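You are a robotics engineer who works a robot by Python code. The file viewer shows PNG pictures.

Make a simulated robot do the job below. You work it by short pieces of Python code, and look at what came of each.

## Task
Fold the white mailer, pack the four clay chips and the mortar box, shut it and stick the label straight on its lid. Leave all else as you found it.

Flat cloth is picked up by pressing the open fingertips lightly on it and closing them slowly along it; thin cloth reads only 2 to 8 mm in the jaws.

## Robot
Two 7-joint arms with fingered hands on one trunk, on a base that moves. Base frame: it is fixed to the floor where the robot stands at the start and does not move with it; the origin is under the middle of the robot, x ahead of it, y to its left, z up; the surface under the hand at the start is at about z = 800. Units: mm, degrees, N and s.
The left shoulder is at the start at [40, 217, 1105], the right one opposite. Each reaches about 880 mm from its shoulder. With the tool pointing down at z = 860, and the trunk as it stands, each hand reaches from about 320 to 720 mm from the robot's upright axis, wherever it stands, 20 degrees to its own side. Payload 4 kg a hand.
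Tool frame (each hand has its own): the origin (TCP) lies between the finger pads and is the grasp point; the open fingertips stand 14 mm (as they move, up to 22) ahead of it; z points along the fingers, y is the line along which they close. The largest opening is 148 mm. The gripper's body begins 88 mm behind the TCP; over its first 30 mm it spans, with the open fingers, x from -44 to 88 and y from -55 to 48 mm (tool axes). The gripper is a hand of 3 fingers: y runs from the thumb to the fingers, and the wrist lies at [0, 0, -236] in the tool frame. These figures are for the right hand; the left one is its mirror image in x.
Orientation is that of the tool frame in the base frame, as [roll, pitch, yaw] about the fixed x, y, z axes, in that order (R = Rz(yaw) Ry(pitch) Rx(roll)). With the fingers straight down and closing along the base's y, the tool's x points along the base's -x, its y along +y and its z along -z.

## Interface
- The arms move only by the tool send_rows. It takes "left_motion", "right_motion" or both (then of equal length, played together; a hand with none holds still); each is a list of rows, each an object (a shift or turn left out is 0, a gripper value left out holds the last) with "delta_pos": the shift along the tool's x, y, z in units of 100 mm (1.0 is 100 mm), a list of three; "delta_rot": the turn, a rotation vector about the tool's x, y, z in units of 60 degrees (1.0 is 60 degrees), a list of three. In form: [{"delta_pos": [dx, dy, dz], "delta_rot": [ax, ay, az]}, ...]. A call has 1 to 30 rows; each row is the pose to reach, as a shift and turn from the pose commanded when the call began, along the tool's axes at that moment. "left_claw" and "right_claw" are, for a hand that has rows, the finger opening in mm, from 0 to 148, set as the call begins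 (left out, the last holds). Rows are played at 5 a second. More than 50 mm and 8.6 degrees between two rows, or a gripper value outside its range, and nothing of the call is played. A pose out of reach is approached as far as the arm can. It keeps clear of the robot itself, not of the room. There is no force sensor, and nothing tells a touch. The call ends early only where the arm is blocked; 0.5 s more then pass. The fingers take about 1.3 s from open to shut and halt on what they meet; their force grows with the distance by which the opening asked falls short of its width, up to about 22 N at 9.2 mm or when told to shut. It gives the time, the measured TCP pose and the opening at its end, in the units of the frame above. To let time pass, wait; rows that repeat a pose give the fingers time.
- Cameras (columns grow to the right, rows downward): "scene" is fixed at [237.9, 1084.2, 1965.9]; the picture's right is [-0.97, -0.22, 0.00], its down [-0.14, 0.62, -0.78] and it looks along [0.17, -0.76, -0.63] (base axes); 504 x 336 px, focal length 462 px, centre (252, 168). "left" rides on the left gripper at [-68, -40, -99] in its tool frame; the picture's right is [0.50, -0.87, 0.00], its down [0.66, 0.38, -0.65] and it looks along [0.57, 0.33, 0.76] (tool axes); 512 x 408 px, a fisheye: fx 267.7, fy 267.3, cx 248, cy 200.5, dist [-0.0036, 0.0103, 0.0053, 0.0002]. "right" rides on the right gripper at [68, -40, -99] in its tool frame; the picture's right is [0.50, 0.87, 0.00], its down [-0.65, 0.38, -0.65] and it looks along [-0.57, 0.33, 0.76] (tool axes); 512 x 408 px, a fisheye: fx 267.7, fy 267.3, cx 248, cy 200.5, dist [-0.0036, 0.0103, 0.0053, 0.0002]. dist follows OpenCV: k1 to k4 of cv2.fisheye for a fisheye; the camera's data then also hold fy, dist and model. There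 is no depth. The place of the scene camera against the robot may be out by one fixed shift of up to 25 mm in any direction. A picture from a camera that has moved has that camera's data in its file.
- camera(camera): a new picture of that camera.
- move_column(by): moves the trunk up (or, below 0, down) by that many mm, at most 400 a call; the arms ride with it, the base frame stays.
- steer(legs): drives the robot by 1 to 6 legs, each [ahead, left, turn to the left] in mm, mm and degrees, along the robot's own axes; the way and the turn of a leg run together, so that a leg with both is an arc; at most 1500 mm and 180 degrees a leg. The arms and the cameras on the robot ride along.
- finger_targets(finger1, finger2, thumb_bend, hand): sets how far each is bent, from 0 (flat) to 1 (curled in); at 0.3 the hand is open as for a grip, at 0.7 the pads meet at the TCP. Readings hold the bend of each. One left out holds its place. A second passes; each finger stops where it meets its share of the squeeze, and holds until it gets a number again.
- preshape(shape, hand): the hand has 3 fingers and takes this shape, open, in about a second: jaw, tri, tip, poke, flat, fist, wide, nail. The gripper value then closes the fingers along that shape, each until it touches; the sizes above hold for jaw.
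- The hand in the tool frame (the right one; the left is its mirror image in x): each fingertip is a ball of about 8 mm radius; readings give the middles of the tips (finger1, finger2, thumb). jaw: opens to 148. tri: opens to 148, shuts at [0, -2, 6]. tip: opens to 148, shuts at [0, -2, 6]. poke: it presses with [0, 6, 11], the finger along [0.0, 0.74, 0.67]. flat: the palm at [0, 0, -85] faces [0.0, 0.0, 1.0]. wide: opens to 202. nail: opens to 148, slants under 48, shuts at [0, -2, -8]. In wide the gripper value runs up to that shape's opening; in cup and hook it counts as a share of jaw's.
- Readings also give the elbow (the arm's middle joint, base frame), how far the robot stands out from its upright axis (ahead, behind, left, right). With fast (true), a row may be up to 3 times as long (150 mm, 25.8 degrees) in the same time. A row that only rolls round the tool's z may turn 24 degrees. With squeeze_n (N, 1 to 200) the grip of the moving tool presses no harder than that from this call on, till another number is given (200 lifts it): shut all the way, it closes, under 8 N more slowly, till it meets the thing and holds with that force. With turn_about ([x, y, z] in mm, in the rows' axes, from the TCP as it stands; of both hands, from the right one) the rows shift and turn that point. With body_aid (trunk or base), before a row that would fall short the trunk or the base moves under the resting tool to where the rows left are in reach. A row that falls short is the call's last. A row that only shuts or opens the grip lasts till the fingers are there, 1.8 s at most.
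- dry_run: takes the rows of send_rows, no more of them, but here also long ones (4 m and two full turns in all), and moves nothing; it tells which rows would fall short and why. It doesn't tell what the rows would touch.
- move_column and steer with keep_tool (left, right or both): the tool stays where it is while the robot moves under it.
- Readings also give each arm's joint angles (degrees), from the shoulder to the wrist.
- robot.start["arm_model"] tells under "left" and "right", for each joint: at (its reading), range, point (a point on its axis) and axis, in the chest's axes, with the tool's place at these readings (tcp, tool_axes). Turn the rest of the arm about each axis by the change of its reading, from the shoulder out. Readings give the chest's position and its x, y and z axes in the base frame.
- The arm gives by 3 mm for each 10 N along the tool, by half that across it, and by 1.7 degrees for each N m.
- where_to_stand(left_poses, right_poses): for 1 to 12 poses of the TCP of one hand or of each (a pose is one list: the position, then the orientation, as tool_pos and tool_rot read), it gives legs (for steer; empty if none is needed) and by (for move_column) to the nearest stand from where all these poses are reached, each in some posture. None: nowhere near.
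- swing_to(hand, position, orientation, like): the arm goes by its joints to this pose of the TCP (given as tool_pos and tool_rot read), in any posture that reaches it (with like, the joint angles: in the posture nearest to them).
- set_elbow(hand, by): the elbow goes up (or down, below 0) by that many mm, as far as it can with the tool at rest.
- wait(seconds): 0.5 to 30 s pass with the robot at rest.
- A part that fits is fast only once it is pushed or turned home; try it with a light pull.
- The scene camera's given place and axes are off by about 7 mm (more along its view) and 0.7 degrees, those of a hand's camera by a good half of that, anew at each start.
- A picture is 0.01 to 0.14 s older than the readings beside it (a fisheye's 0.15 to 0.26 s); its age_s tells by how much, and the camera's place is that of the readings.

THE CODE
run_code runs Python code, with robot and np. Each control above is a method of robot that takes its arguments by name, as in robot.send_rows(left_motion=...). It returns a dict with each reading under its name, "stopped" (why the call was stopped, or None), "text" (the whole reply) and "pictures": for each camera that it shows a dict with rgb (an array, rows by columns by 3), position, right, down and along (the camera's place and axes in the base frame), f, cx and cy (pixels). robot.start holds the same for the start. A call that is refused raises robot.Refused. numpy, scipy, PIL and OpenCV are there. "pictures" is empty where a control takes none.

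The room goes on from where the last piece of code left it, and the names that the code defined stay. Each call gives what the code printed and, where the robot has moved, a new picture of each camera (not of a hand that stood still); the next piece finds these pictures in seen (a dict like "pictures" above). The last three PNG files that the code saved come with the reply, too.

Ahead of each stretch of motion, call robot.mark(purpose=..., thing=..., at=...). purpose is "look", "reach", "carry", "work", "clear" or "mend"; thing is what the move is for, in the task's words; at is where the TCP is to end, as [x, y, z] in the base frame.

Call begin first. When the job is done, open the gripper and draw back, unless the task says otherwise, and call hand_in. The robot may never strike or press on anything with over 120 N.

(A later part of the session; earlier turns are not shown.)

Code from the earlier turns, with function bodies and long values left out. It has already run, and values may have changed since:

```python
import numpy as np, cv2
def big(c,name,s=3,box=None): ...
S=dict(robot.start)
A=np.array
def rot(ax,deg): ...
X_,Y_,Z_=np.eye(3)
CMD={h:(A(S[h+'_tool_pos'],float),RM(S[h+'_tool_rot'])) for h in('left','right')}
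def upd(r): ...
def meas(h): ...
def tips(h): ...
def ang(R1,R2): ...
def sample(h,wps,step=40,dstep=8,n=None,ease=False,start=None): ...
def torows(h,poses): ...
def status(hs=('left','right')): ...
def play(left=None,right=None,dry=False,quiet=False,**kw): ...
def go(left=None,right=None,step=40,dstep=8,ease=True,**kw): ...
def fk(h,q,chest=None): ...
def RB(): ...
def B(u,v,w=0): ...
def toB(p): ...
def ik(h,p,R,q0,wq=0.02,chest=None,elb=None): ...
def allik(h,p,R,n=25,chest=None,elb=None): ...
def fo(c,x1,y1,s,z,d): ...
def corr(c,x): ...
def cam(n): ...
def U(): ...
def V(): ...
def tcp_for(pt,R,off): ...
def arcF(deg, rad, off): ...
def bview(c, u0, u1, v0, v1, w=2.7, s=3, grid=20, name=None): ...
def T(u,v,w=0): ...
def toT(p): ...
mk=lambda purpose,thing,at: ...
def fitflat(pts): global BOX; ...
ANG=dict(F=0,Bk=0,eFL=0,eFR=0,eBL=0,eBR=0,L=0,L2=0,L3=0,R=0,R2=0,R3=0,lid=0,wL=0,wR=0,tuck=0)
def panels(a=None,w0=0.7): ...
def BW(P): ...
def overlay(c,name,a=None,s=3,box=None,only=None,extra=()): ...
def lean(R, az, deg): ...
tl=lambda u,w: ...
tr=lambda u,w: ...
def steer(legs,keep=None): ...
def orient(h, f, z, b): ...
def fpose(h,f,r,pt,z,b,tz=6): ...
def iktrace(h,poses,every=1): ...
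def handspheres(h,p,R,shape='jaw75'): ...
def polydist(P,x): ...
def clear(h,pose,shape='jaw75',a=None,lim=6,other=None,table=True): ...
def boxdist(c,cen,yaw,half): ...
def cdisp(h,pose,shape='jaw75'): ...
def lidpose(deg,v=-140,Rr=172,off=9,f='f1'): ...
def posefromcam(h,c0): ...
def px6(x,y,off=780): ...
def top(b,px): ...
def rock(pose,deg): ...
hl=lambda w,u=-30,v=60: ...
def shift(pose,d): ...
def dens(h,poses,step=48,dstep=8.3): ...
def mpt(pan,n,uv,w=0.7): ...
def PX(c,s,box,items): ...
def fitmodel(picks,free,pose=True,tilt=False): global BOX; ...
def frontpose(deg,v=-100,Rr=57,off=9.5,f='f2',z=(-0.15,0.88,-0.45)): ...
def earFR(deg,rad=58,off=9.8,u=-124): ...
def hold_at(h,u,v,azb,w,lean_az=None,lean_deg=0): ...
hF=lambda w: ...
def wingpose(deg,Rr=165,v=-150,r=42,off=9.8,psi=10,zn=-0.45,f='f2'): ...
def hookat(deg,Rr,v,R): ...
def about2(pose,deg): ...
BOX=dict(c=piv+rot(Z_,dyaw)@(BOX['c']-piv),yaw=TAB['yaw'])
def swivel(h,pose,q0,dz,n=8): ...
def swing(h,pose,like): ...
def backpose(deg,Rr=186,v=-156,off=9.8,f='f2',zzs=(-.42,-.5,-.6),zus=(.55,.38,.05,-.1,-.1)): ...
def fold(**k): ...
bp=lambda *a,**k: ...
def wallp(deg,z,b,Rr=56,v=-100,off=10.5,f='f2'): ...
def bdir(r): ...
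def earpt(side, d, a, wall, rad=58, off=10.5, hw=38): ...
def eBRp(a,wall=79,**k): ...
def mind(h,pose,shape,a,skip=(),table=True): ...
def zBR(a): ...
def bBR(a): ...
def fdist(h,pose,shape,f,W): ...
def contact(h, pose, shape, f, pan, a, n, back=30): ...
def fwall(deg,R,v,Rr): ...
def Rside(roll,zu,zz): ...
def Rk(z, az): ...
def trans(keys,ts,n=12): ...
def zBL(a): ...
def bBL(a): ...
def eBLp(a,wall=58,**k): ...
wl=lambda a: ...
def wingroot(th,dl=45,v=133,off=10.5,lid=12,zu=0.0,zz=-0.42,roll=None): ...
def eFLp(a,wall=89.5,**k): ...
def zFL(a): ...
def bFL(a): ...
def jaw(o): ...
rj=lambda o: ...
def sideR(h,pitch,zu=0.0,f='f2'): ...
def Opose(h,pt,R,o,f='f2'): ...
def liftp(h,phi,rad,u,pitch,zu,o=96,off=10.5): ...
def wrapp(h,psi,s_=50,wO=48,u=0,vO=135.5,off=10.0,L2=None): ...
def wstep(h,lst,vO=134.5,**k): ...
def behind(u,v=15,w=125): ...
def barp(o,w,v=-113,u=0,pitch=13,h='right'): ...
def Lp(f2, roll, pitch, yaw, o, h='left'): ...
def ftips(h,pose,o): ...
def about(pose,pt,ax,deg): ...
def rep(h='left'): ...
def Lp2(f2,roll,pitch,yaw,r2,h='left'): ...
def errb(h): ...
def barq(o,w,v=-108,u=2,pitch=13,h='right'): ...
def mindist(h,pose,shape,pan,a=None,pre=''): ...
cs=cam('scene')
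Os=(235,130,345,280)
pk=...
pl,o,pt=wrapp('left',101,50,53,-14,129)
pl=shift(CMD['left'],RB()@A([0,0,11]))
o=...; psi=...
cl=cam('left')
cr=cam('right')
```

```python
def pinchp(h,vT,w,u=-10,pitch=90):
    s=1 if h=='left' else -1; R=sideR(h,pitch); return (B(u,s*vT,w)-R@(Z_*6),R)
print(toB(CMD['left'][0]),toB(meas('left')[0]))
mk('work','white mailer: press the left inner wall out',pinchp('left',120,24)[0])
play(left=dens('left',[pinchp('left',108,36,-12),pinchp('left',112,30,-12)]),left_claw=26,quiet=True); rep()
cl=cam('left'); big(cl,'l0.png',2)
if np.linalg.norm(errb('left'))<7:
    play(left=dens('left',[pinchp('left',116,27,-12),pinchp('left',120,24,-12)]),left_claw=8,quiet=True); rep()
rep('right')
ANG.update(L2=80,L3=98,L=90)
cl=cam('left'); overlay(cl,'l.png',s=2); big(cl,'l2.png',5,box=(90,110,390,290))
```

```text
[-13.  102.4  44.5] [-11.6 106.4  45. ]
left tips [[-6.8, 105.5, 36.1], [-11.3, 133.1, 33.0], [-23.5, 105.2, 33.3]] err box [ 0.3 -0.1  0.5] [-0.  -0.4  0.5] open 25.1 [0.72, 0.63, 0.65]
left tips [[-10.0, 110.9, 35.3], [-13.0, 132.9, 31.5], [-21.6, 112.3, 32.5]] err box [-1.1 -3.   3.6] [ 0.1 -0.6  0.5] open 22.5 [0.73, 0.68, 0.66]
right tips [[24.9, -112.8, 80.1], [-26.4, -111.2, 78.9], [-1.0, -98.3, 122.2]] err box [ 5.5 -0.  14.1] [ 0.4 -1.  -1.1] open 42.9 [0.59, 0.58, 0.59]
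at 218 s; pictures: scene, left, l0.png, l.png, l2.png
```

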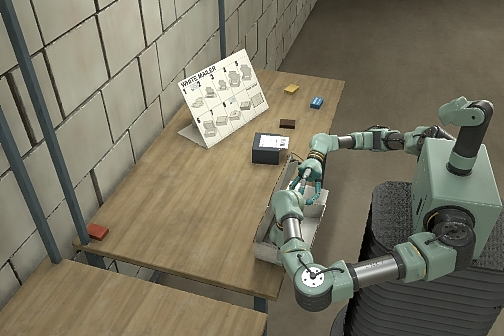

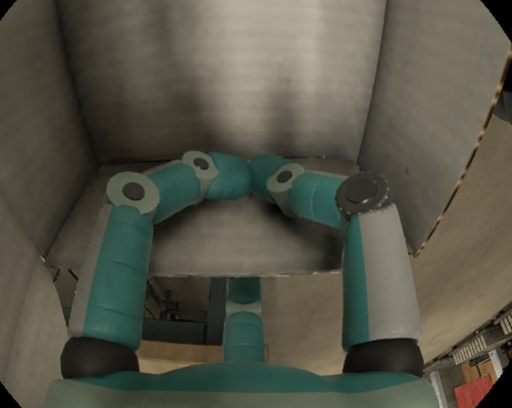

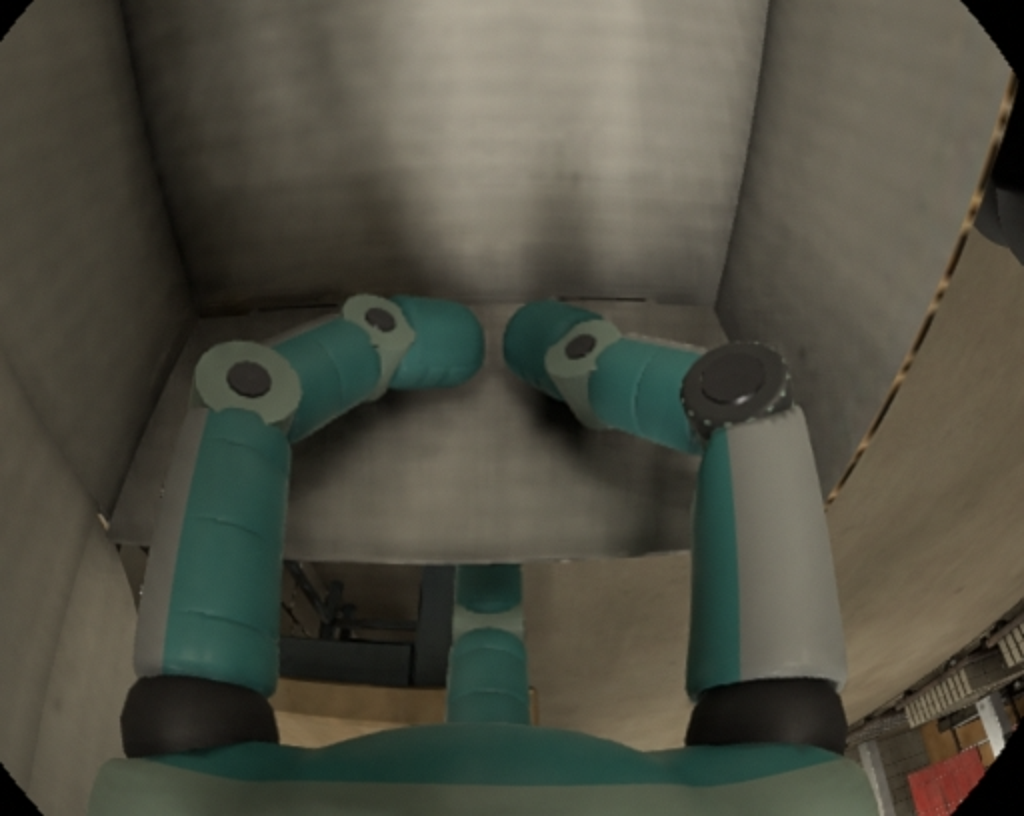

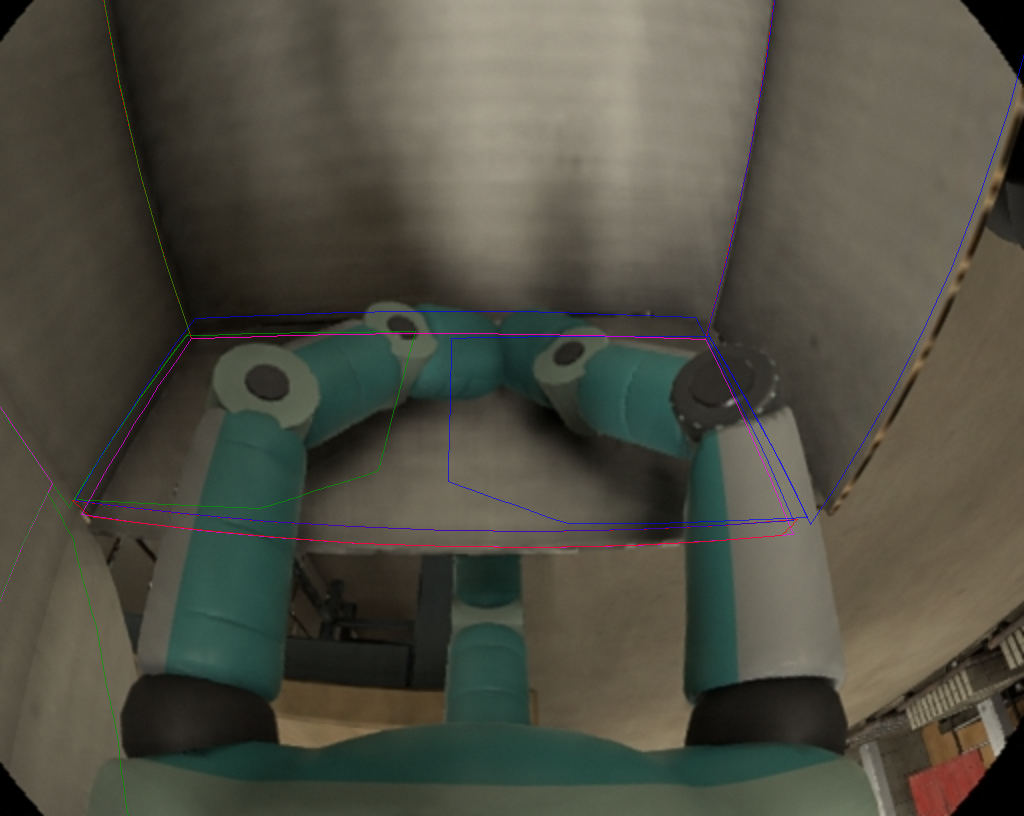

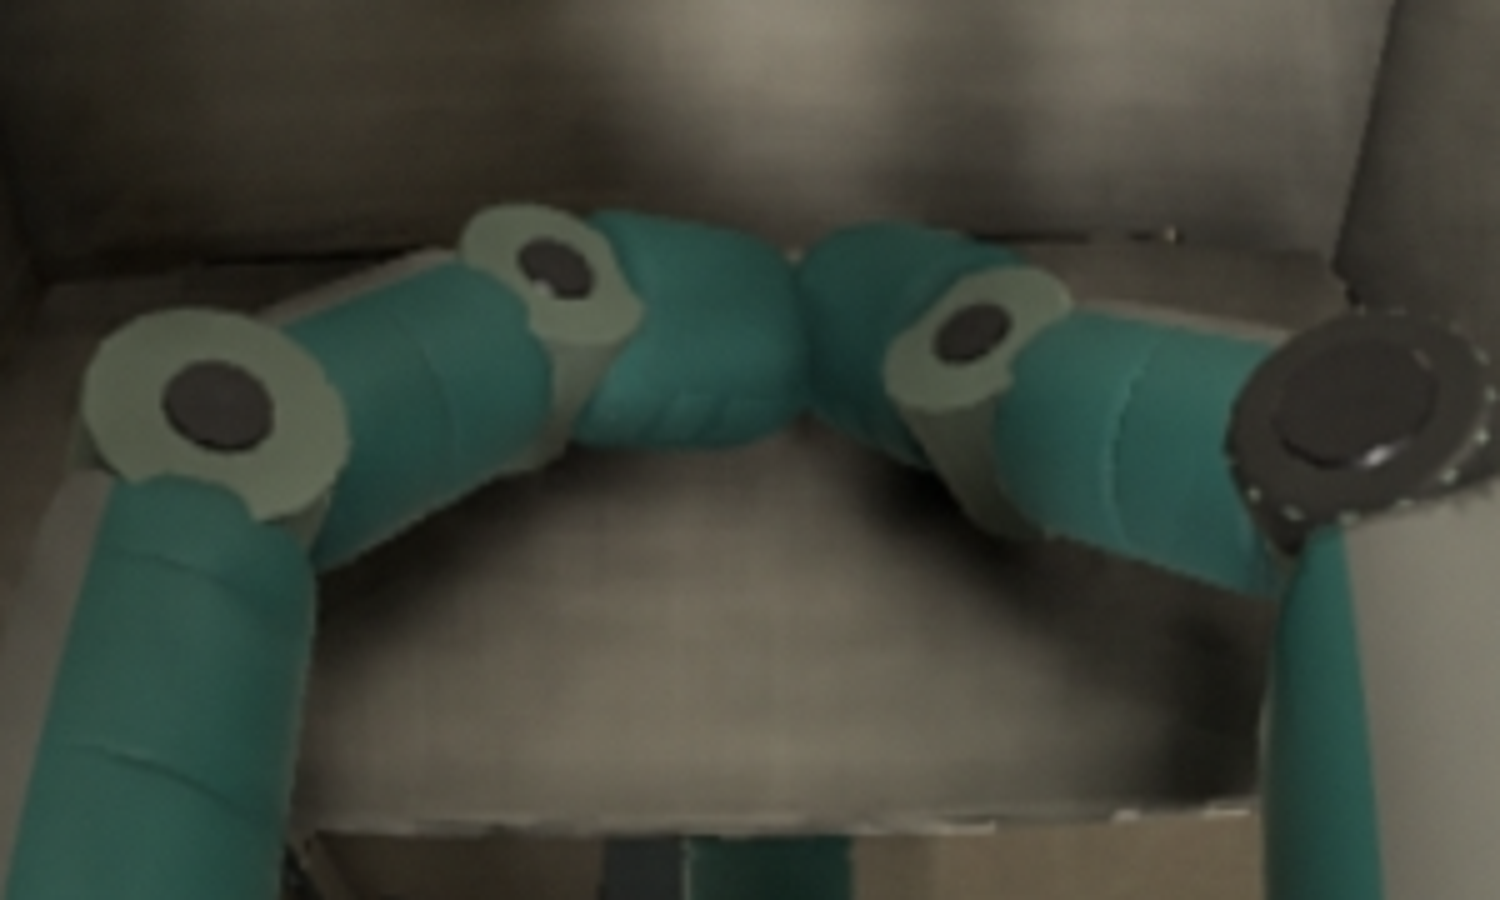

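```python
print('click' in S['text'].lower(), S['left_fingertips'])
def tiltp(h,u,vT,w,th,pitch=90):
    s=1 if h=='left' else -1; R=rot(RB()@Y_,-th)@sideR(h,pitch); return (B(u,s*vT,w)-R@(Z_*6),R)
ANG.update(L2=60,L3=120,lid=8)
othR=handspheres('right',*meas('right'),jaw(44))
pp=[tiltp('left',-12+37*t,119,30-13*t,22*t) for t in (0.25,0.5,0.75,1)]
for p in pp: print(np.round(toB(p[0]+p[1]@A([0,0,-236.]))),clear('left',p,jaw(30),lim=6,other=othR))
pq=[tiltp('left',25,121.5,17,th) for th in (26,30,34,38)]
for p in pq: print(np.round(toB(p[0]+p[1]@A([0,0,-236.]))),clear('left',p,jaw(12),lim=6,other=othR))
iktrace('left',pp+pq); play(dens('left',pp+pq),dry=True)
```

```text
False [[-6.8, -0.4, -1.7], [13.7, 8.1, 2.1], [0.3, -9.7, 1.0]]
[-26. 119. 268.] f1tip/L3:2 thtip/L3:2 f12/L3:3 th2/L3:3 f1tip/eBL:4 thtip/eFL:6
[-40. 119. 261.] f1tip/L3:2 thtip/L3:2 f12/L3:3 th2/L3:3 f1tip/eBL:5 thtip/eFL:6
[-53. 119. 252.] f1tip/L3:2 thtip/L3:2 f12/L3:3 th2/L3:3 thtip/base:5 f1tip/eBL:5 thtip/eFL:6
[-66. 119. 241.] thtip/base:-0 f1tip/L3:2 thtip/L3:2 th2/base:2 thtip/table:2 f12/L3:3 th2/L3:3 thtip/eBL:4 f1tip/eBL:5 th2/table:5
[-81. 121. 235.] f1tip/L3:-5 thtip/L3:-5 f12/L3:-4 th2/L3:-4 thtip/eBL:-3 f1tip/eBL:-2 th2/eBL:-1 f12/eBL:-0 f2tip/L:1 f1tip/L:1 thtip/L:1 thtip/base:2 f12/L:3 th2/L:3 th2/base:4 palm/L3:4 palm/L2:4 f11/L3:4 th1/L3:4 thtip/table:4 f2tip/eBL:5 f22/L:5 th0/L3:5 th0/L2:5 th2/eFL:6
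[-96. 121. 227.] f1tip/L3:-5 thtip/L3:-5 f12/L3:-4 th2/L3:-4 thtip/eBL:-3 f1tip/eBL:-2 palm/L2:-2 palm/L3:-2 th2/eBL:-1 f12/eBL:-0 thtip/base:1 f2tip/L:1 f1tip/L:1 thtip/L:1 palm/L:2 th2/base:2 f12/L:3 th2/L:3 thtip/table:4 f11/L3:4 th1/L3:4 th0/L3:4 th0/L2:4 f2tip/eBL:5 f22/L:5 palm/eFL:5 th2/table:5 th2/eFL:6
[-110.  122.  218.] palm/L3:-8 palm/L2:-8 f1tip/L3:-5 thtip/L3:-5 palm/L:-4 f12/L3:-4 th2/L3:-4 thtip/eBL:-3 f1tip/eBL:-2 palm/eFL:-1 th2/eBL:-1 f12/eBL:-0 thtip/base:0 f2tip/L:1 f1tip/L:1 thtip/L:1 th2/base:1 f12/L:3 th2/L:3 thtip/table:3 th0/L2:3 th0/L3:3 f11/L3:4 th1/L3:4 th2/table:4 f2tip/eBL:5 f22/L:5 th2/eFL:6
[-124.  122.  208.] palm/L2:-13 palm/L3:-13 palm/L:-10 palm/eFL:-8 f1tip/L3:-5 thtip/L3:-5 f12/L3:-4 th2/L3:-4 thtip/eBL:-3 f1tip/eBL:-2 th2/eBL:-1 thtip/base:-1 f12/eBL:-0 th2/base:0 f2tip/L:1 f1tip/L:1 thtip/L:1 palm/F:2 thtip/table:2 f12/L:3 th2/L:3 th0/L3:3 th2/table:3 th0/L2:4 f11/L3:4 th1/L3:4 f2tip/eBL:5 f22/L:5 th1/base:5 th2/eFL:6
0 e0.0 [  79.4   31.5  -82.8  107.2 -139.8  112.4 -120.7] elb [ 231.2  392.6 1050.9] wr [-25.9 119.  267.4]
1 e0.0 [  78.2   32.5  -82.7  110.3 -144.5  109.8 -117.5] elb [ 227.1  398.1 1044.5] wr [-39.6 119.  260.8]
2 e0.0 [  76.8   33.3  -82.9  113.2 -149.8  107.4 -114.3] elb [ 222.8  403.1 1037.3] wr [-52.9 119.  252. ]
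3 e0.0 [  75.2   34.1  -83.4  115.7 -155.6  105.1 -111.2] elb [ 218.4  407.5 1029.2] wr [-65.5 119.  241.1]
4 e0.0 [  74.2   35.5  -84.   118.9 -160.3  104.1 -108.6] elb [ 212.8  414.7 1024.4] wr [-80.9 121.5 234.3]
5 e0.1 [  79.5   36.4  -93.1  121.8 -161.    97.   -98.7] elb [ 215.2  419.8 1048.9] wr [-95.7 121.5 226.4]
6 e0.3 [  90.9   34.9 -110.2  124.4 -161.    85.7  -81.6] elb [ 224.7  412.9 1101.9] wr [-109.8  121.6  217.6]
7 e5.1 [ 107.8   25.1 -134.7  125.8 -161.    69.2  -54.4] elb [ 238.6  362.9 1191. ] wr [-117.5  120.6  212.6]
every row is in reach
left fingertips at the last pose, as now bent (base frame): [[381.0, 124.0, 826.0], [384.0, 144.0, 822.0], [374.0, 125.0, 816.0]]
at 218 s; pictures: scene
```

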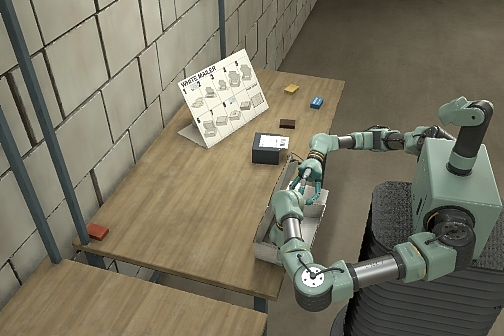

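```python
mk('work','white mailer: press the left wall top down',tiltp('left',24,121.5,15,30)[0])
pp=[tiltp('left',-12+36*t,119,28-7*t,21*t) for t in (0.1,0.4,0.7,1)]
play(left=dens('left',pp),left_claw=30,quiet=True); rep(); rep('right')
cl=cam('left'); overlay(cl,'l0.png',s=2)
play(left=dens('left',[tiltp('left',24,121.5,17,23),tiltp('left',24,121.5,15,25)]),left_claw=8,quiet=True); rep(); rep('right')
cl=cam('left'); overlay(cl,'l.png',s=2); cr=cam('right'); big(cr,'r.png',2)
```

```text
left tips [[32.7, 110.2, 28.4], [21.2, 137.5, 22.7], [5.3, 109.7, 16.2]] err box [-1.9 -0.1 -0.3] [-0.1 -0.3  0.2] open 30.3 [0.68, 0.65, 0.62]
right tips [[26.0, -109.0, 79.2], [-28.8, -108.5, 75.1], [-1.2, -95.5, 121.4]] err box [ 5.4  2.8 13.3] [ 0.4 -1.2 -1. ] open 43.4 [0.58, 0.56, 0.59]
left tips [[23.8, 115.6, 26.9], [23.2, 136.4, 21.2], [13.1, 115.9, 18.1]] err box [-0.2 -0.4  3.3] [-0.1 -0.5  0.6] open 25.9 [0.74, 0.68, 0.65]
right tips [[27.5, -109.2, 78.4], [-26.5, -109.8, 76.7], [-0.5, -96.1, 121.2]] err box [ 6.2  2.2 13.1] [ 0.3 -1.3 -0.9] open 43.1 [0.57, 0.57, 0.59]
at 220 s; pictures: scene, left, l0.png, l.png, r.png
```

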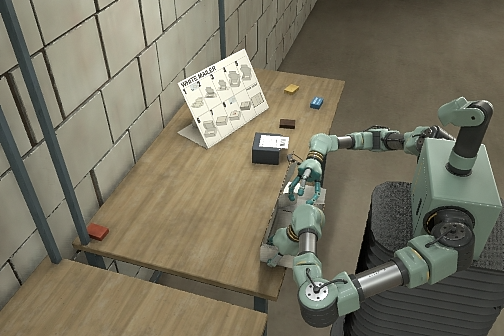

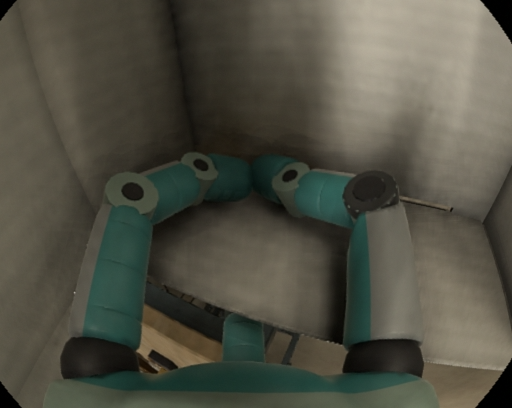

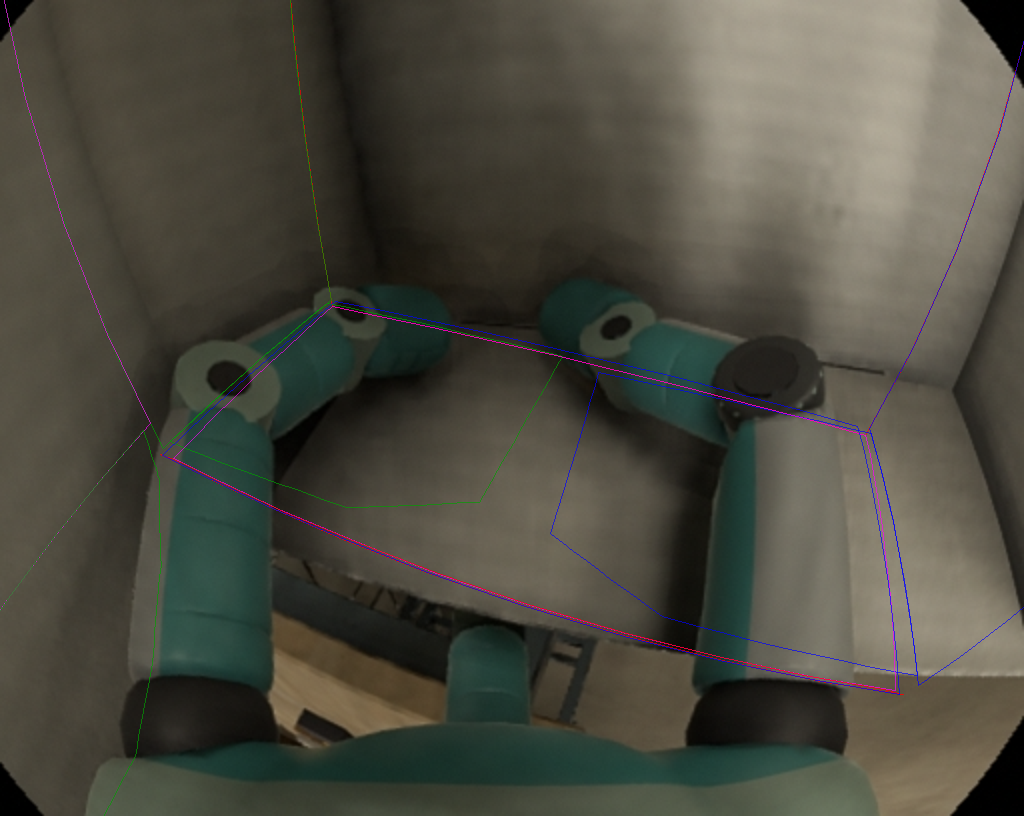

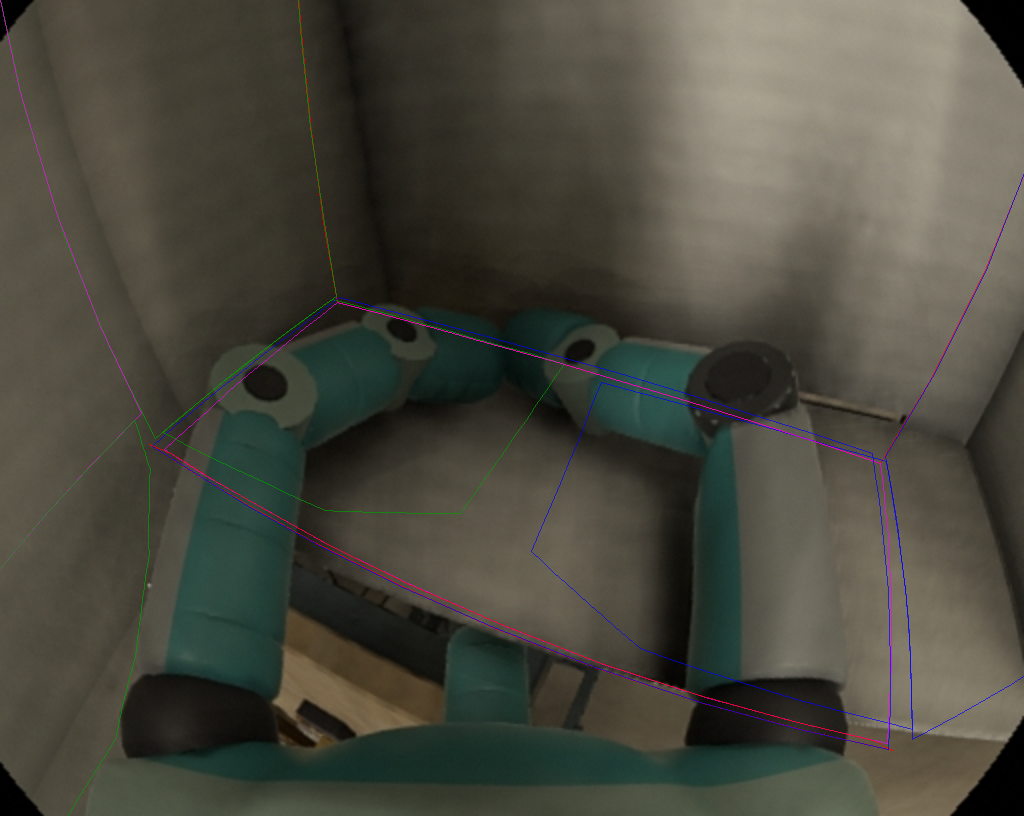

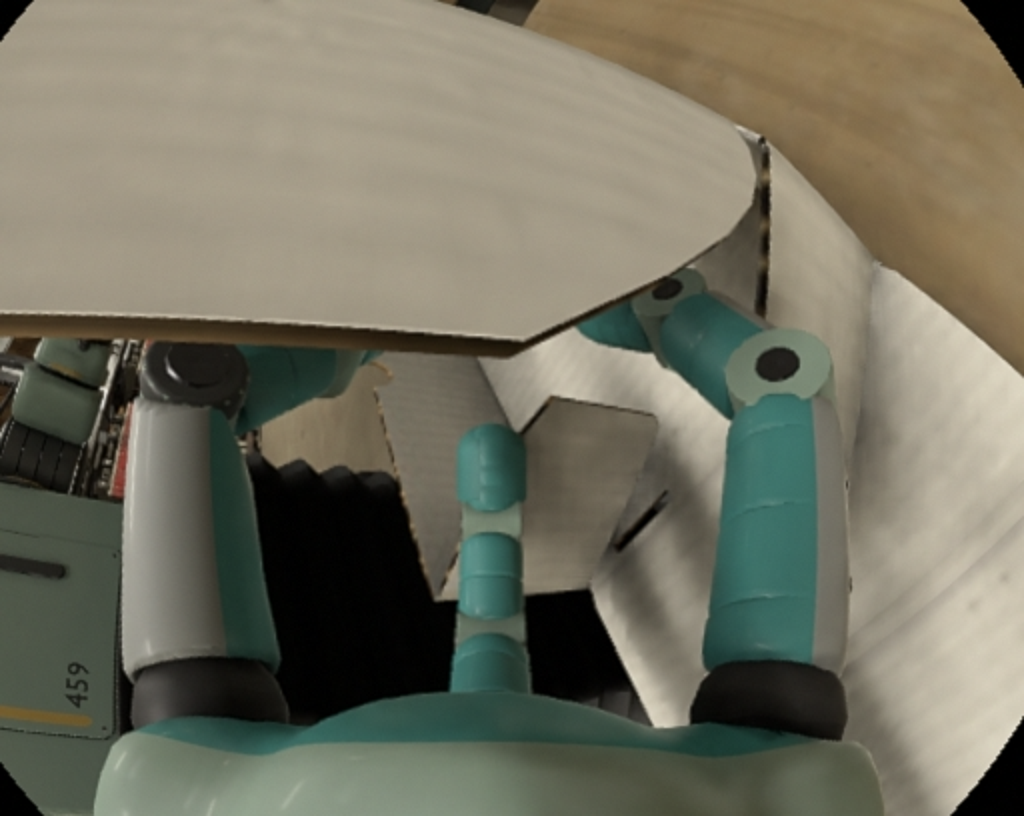

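```python
big(cl,'l.png',10,box=(380,170,512,260))
cs=cam('scene'); overlay(cs,'s.png',s=8,box=Os); big(cl,'l2.png',3)
```

```text
at 220 s; pictures: l.png, s.png, l2.png
```

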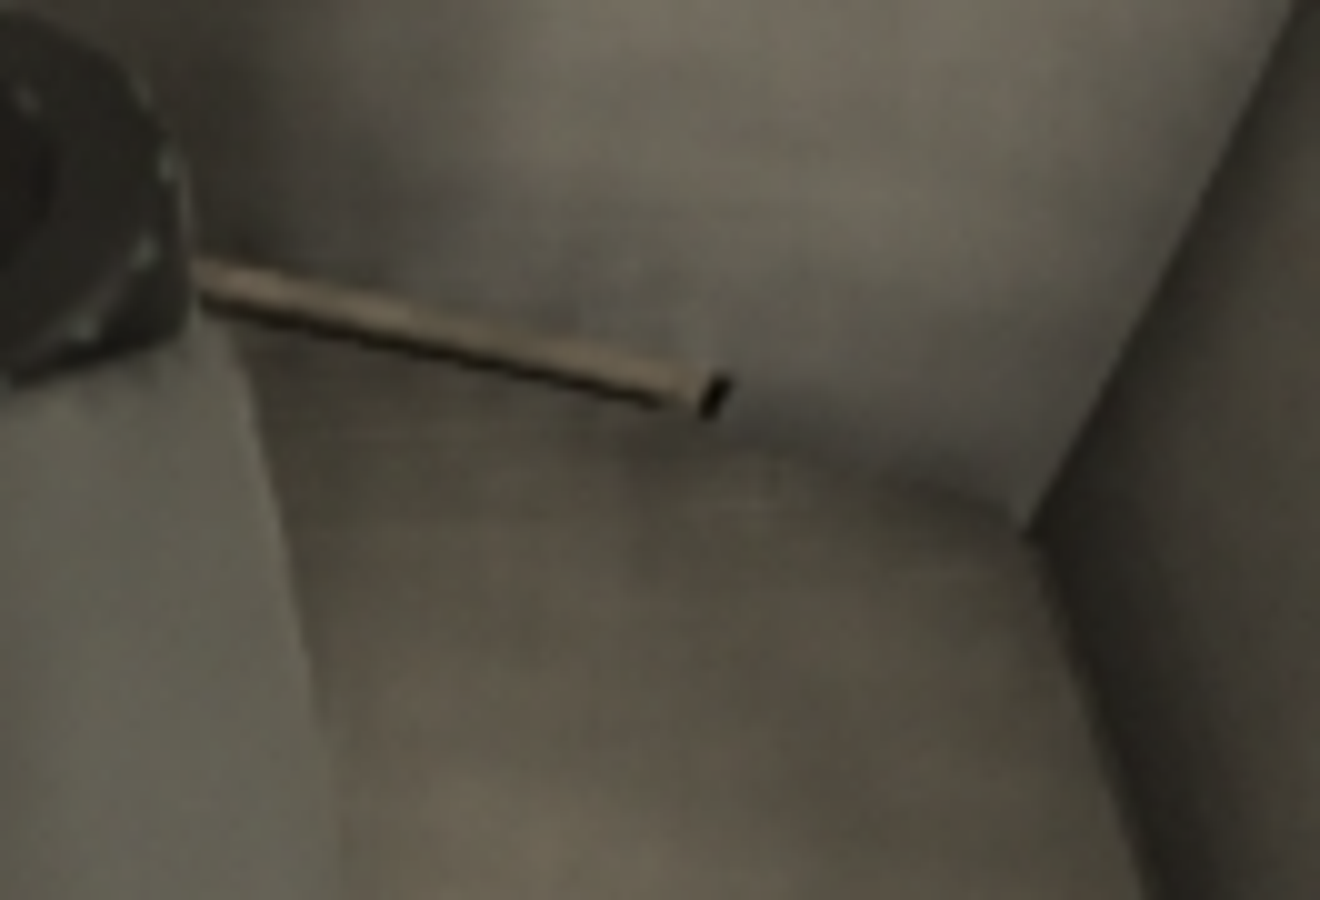

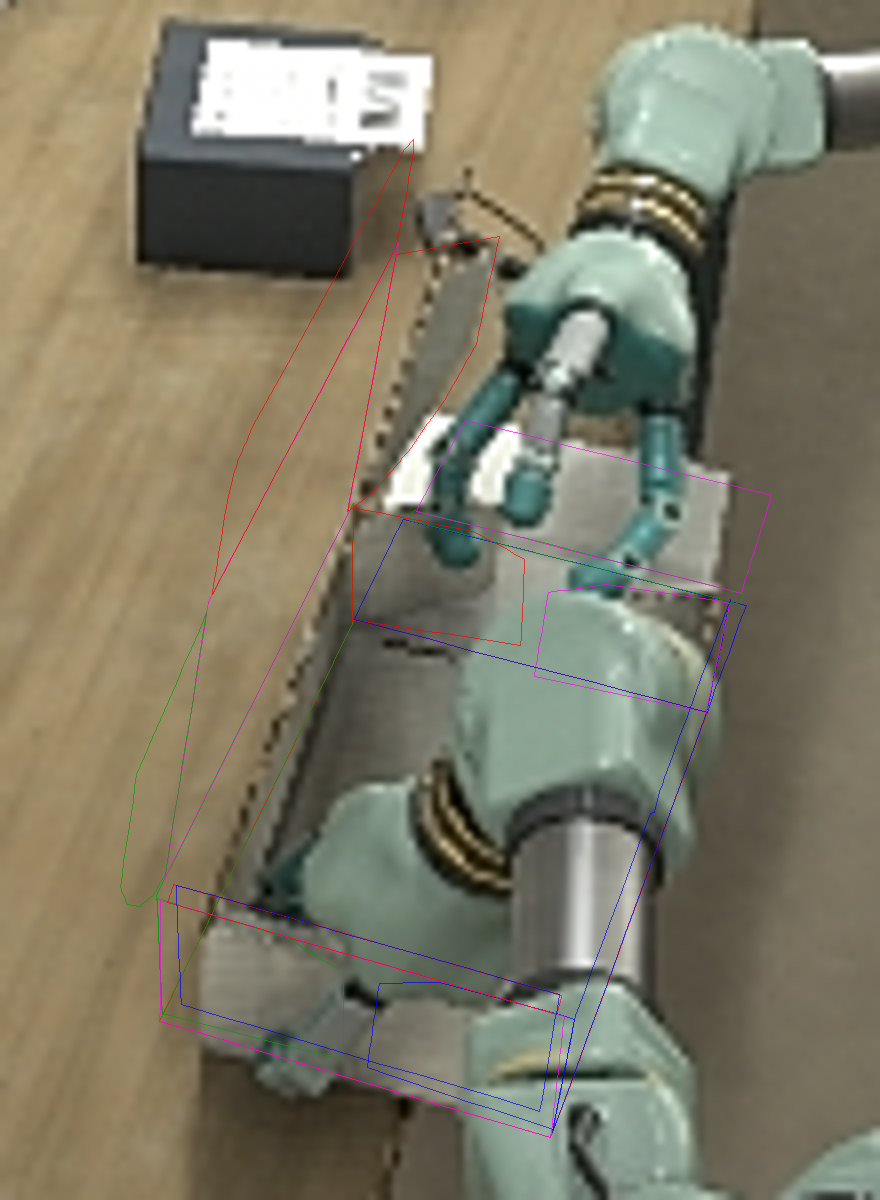

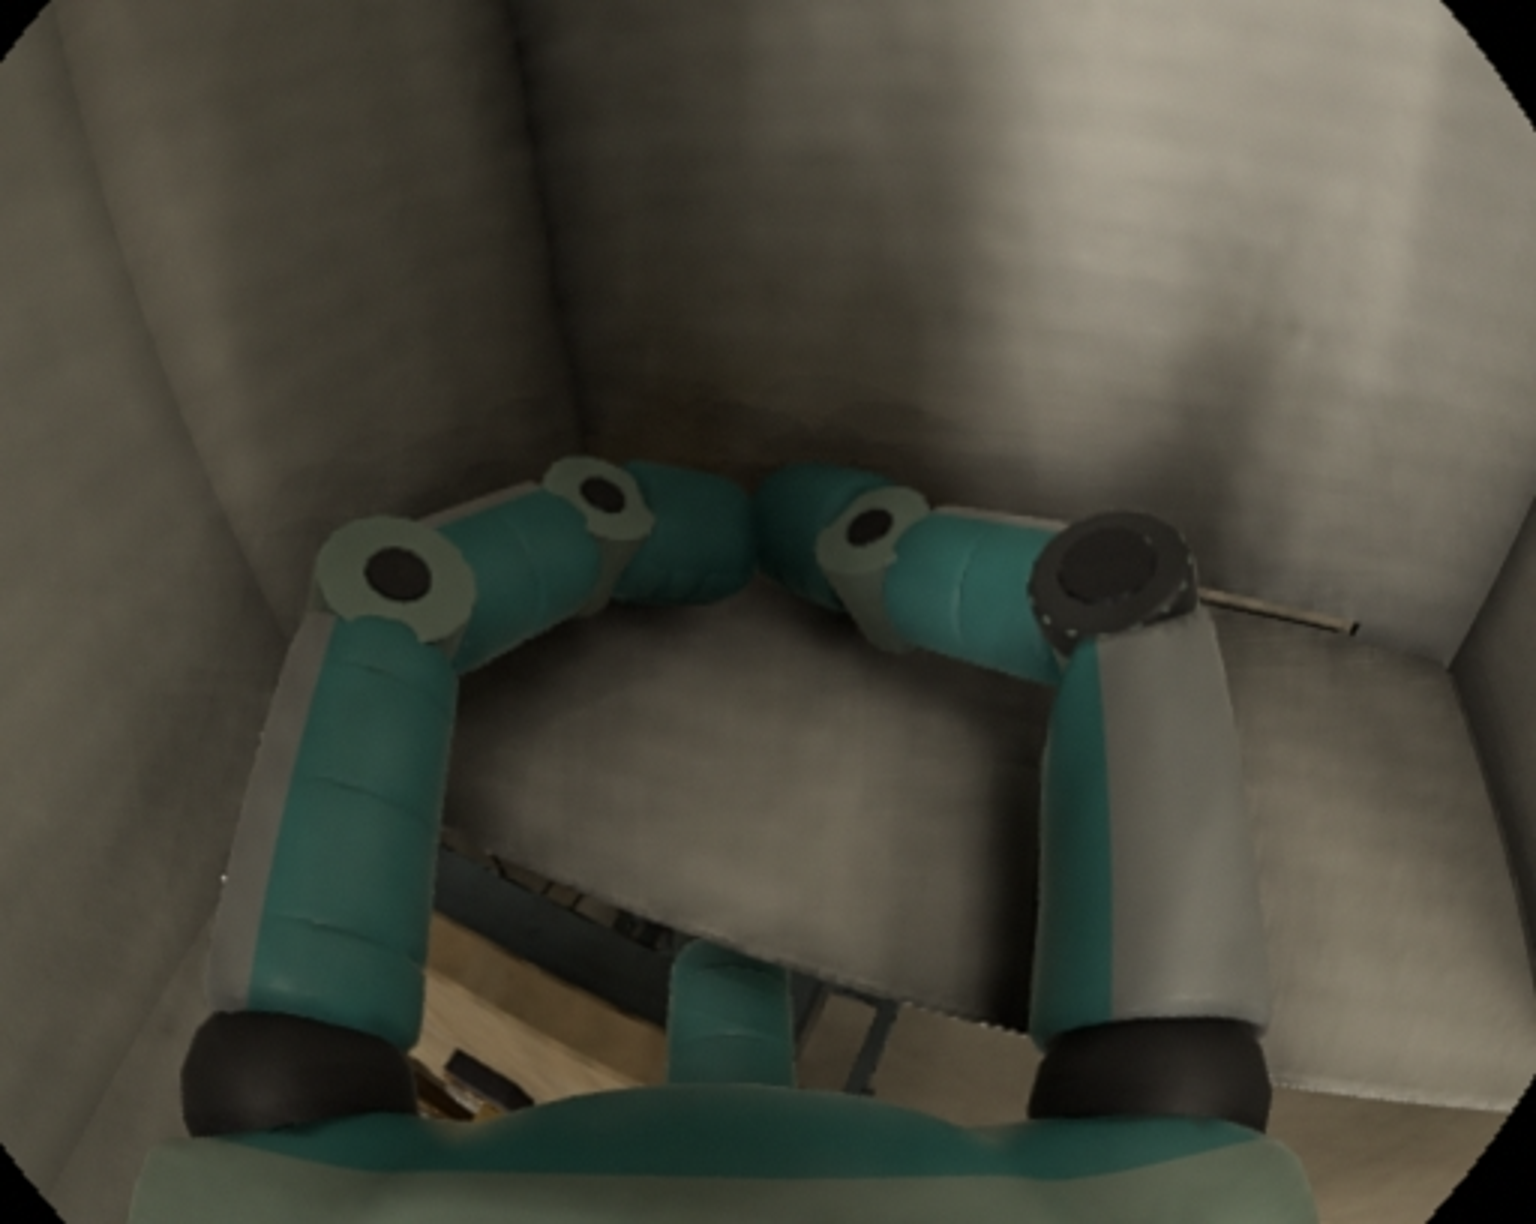

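```python
pk=PX(cl,3,(0,0),[('base',(-82,121),(1448,668)),('base',(-60,117.7),(1358,622))])+PX(cs,8,Os,[('base',(82,125),(203,1043))])+PX(cr,2,(0,0),[('base',(82,-124),(877,263)),('base',(-82,-124),(590,588)),('Bk',(154.5,-122.5),(765,140)),('F',(-154,-122.5),(436,601))])
fitmodel(pk,['F','Bk'])
ANG.update(lid=14)
overlay(cl,'l.png',s=2); overlay(cr,'r.png',s=2); rep(); rep('right')
print('table edge u at v=125/-125',[round(float(u),1) for u in (np.interp(-269.5,[toT(B(u,v))[0] for u in(-100,100)],[-100,100]) for v in(125,-125))])
print(toB(CMD['left'][0]),toB(CMD['right'][0]))
```

```text
c [332.7  14.2] T [-262.8   18. ] yaw -2.1 tilt None {'F': 86.7, 'Bk': 92.2}
res [4.8 5.5 1.5 2.1 1.7 3.5 1.1]
left tips [[45.3, 109.9, 26.9], [47.0, 130.7, 21.2], [34.7, 111.4, 18.1]] err box [-0.2 -0.4  3.3] [-0.1 -0.5  0.6] open 25.9 [0.74, 0.68, 0.65]
right tips [[24.5, -113.9, 78.4], [-29.2, -108.6, 76.7], [-1.9, -97.8, 121.2]] err box [ 6.4  1.5 13.1] [ 0.1 -1.3 -0.9] open 43.1 [0.57, 0.57, 0.59]
table edge u at v=125/-125 [-1.1, -12.2]
[ 43.7 116.1  20.4] [  -9.2 -114.1   81.1]
at 220 s; pictures: l.png, r.png
```

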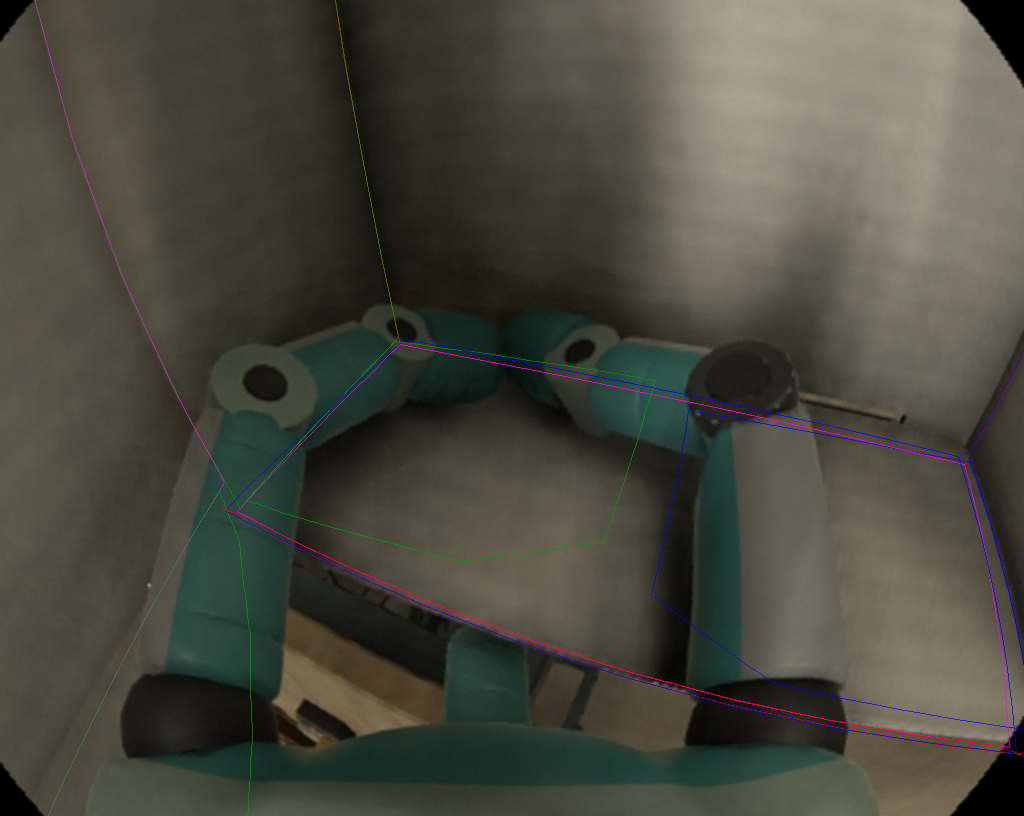

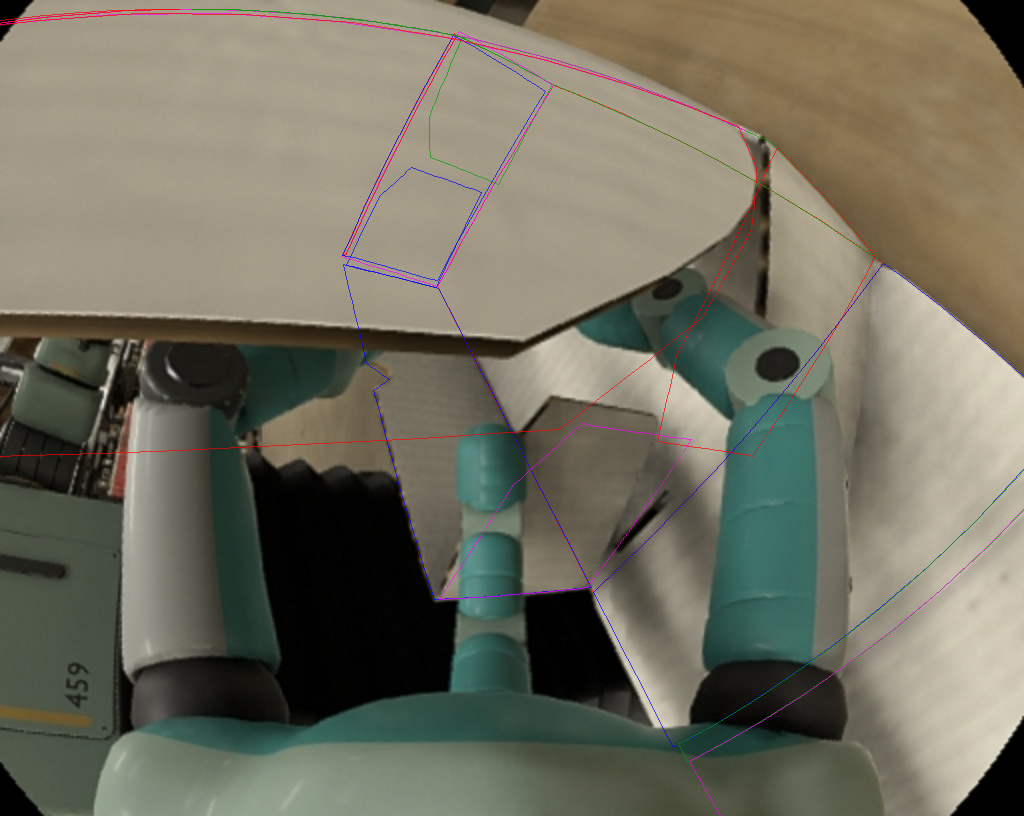

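```python
BOX['c']=A([341.7,11.5,800.]); BOX['yaw']=-8.3; ANG.update(F=87,Bk=90)
ps=[tiltp('left',35,121.5,15,25),tiltp('left',46,120.5,15,25.5),tiltp('left',46,120.5,13,28),tiltp('left',46,120.5,11,30)]
play(left=dens('left',ps),quiet=True); rep(); rep('right'); print(S['left_joint angles'])
cl=cam('left'); overlay(cl,'l.png',s=2); cs=cam('scene'); overlay(cs,'s.png',s=8,box=Os,only=['base','L'])
```

```text
left tips [[44.9, 113.2, 23.2], [44.2, 133.6, 19.5], [35.6, 113.7, 14.9]] err box [ 0.4 -1.6  5. ] [-0.3 -0.4  0.1] open 25.5 [0.74, 0.68, 0.64]
right tips [[23.2, -113.2, 77.1], [-25.0, -112.1, 76.9], [-1.8, -97.7, 120.6]] err box [ 4.9  0.5 12.5] [ 0.3 -1.4 -0.8] open 42.6 [0.59, 0.59, 0.59]
[78.0, 35.4, -90.6, 118.5, -161.1, 96.3, -101.1]
at 222 s; pictures: scene, left, l.png, s.png
```

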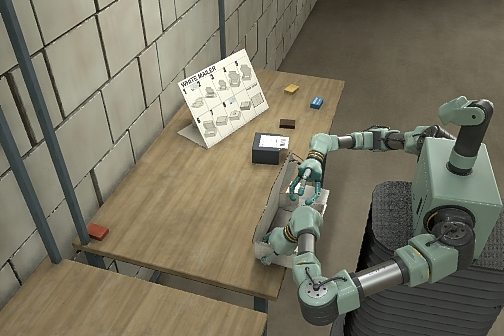

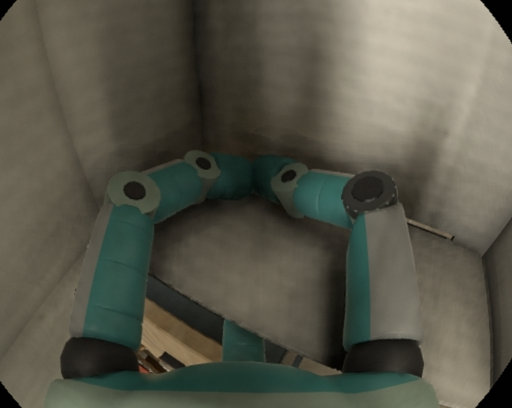

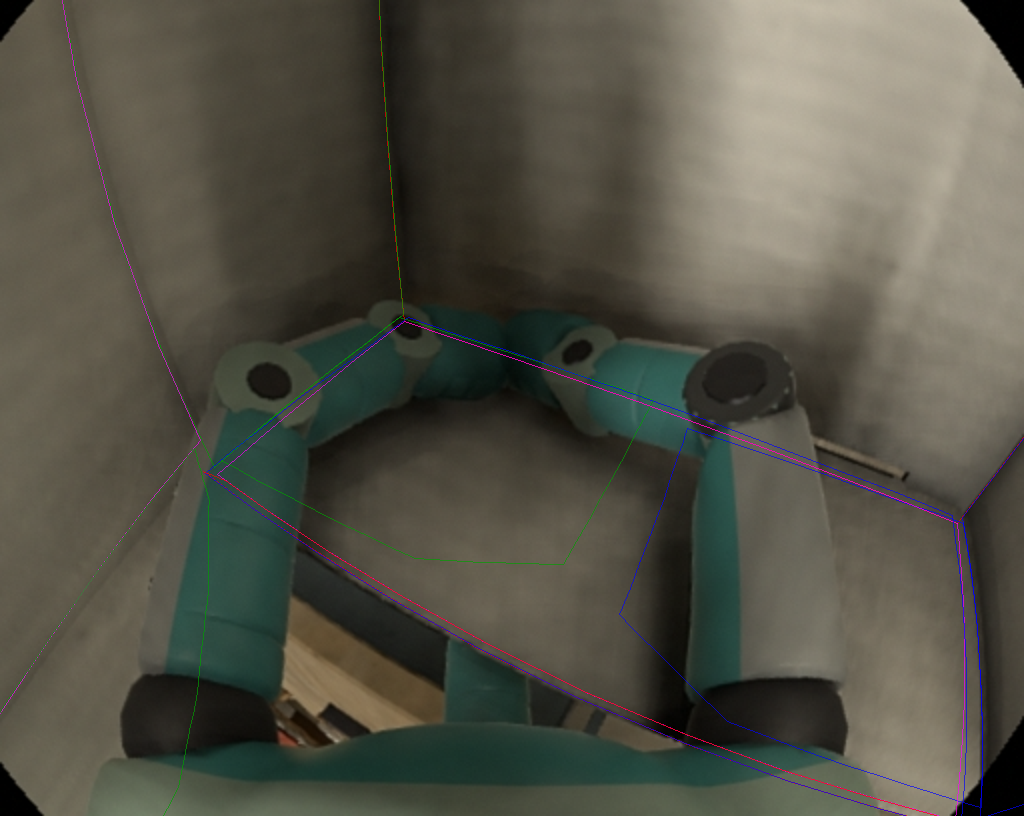

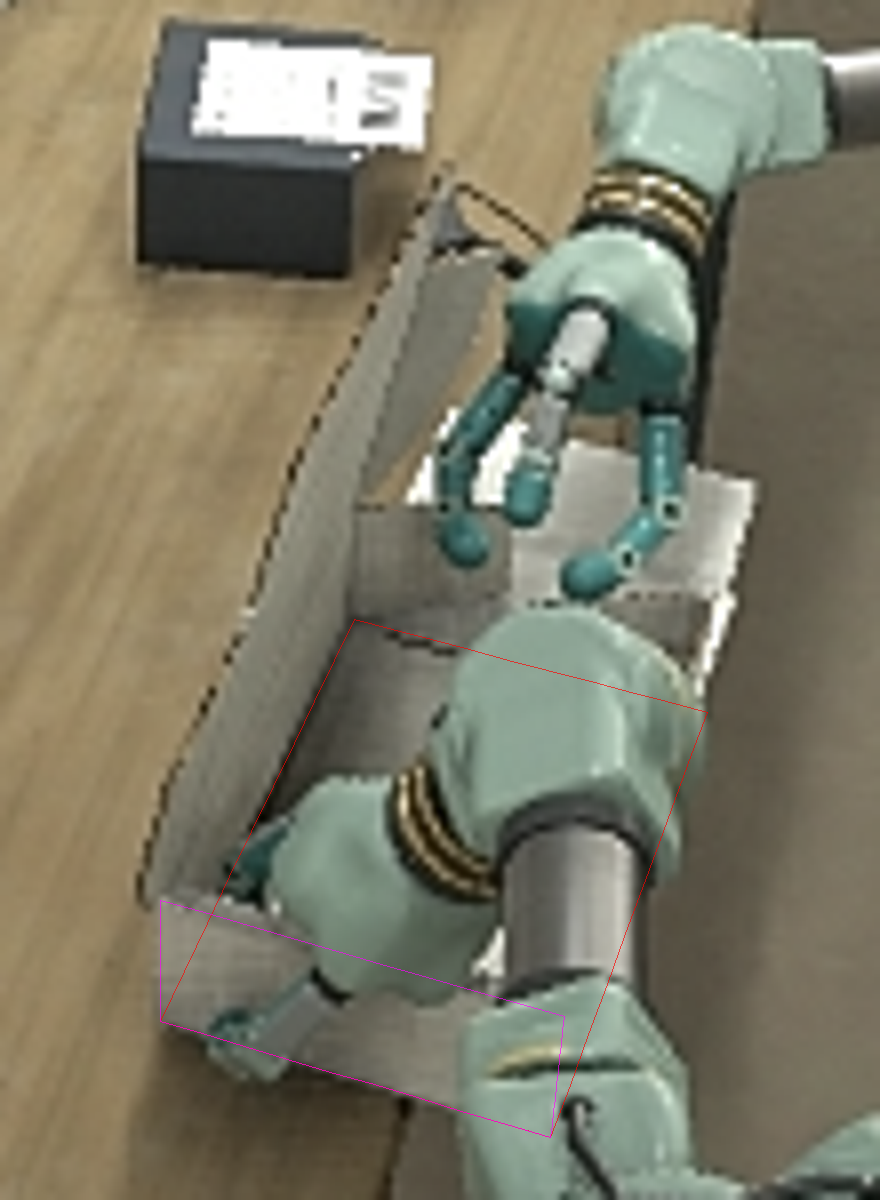

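```python
play(left=dens('left',[tiltp('left',46,120,10,33),tiltp('left',46,120,8,36)]),quiet=True); rep(); print(S['left_joint angles'],S['text'][:0])
cl=cam('left'); overlay(cl,'l.png',s=2); big(cl,'l2.png',10,box=(380,200,512,290))
```

```text
left tips [[43.7, 113.1, 21.9], [43.5, 133.6, 18.3], [35.9, 113.4, 15.5]] err box [ 0.  -1.1  6.9] [ 0.2 -0.6  0.1] open 25.7 [0.74, 0.68, 0.65]
[89.9, 33.7, -110.2, 122.1, -164.2, 85.0, -80.9]
at 223 s; pictures: scene, left, l.png, l2.png
```

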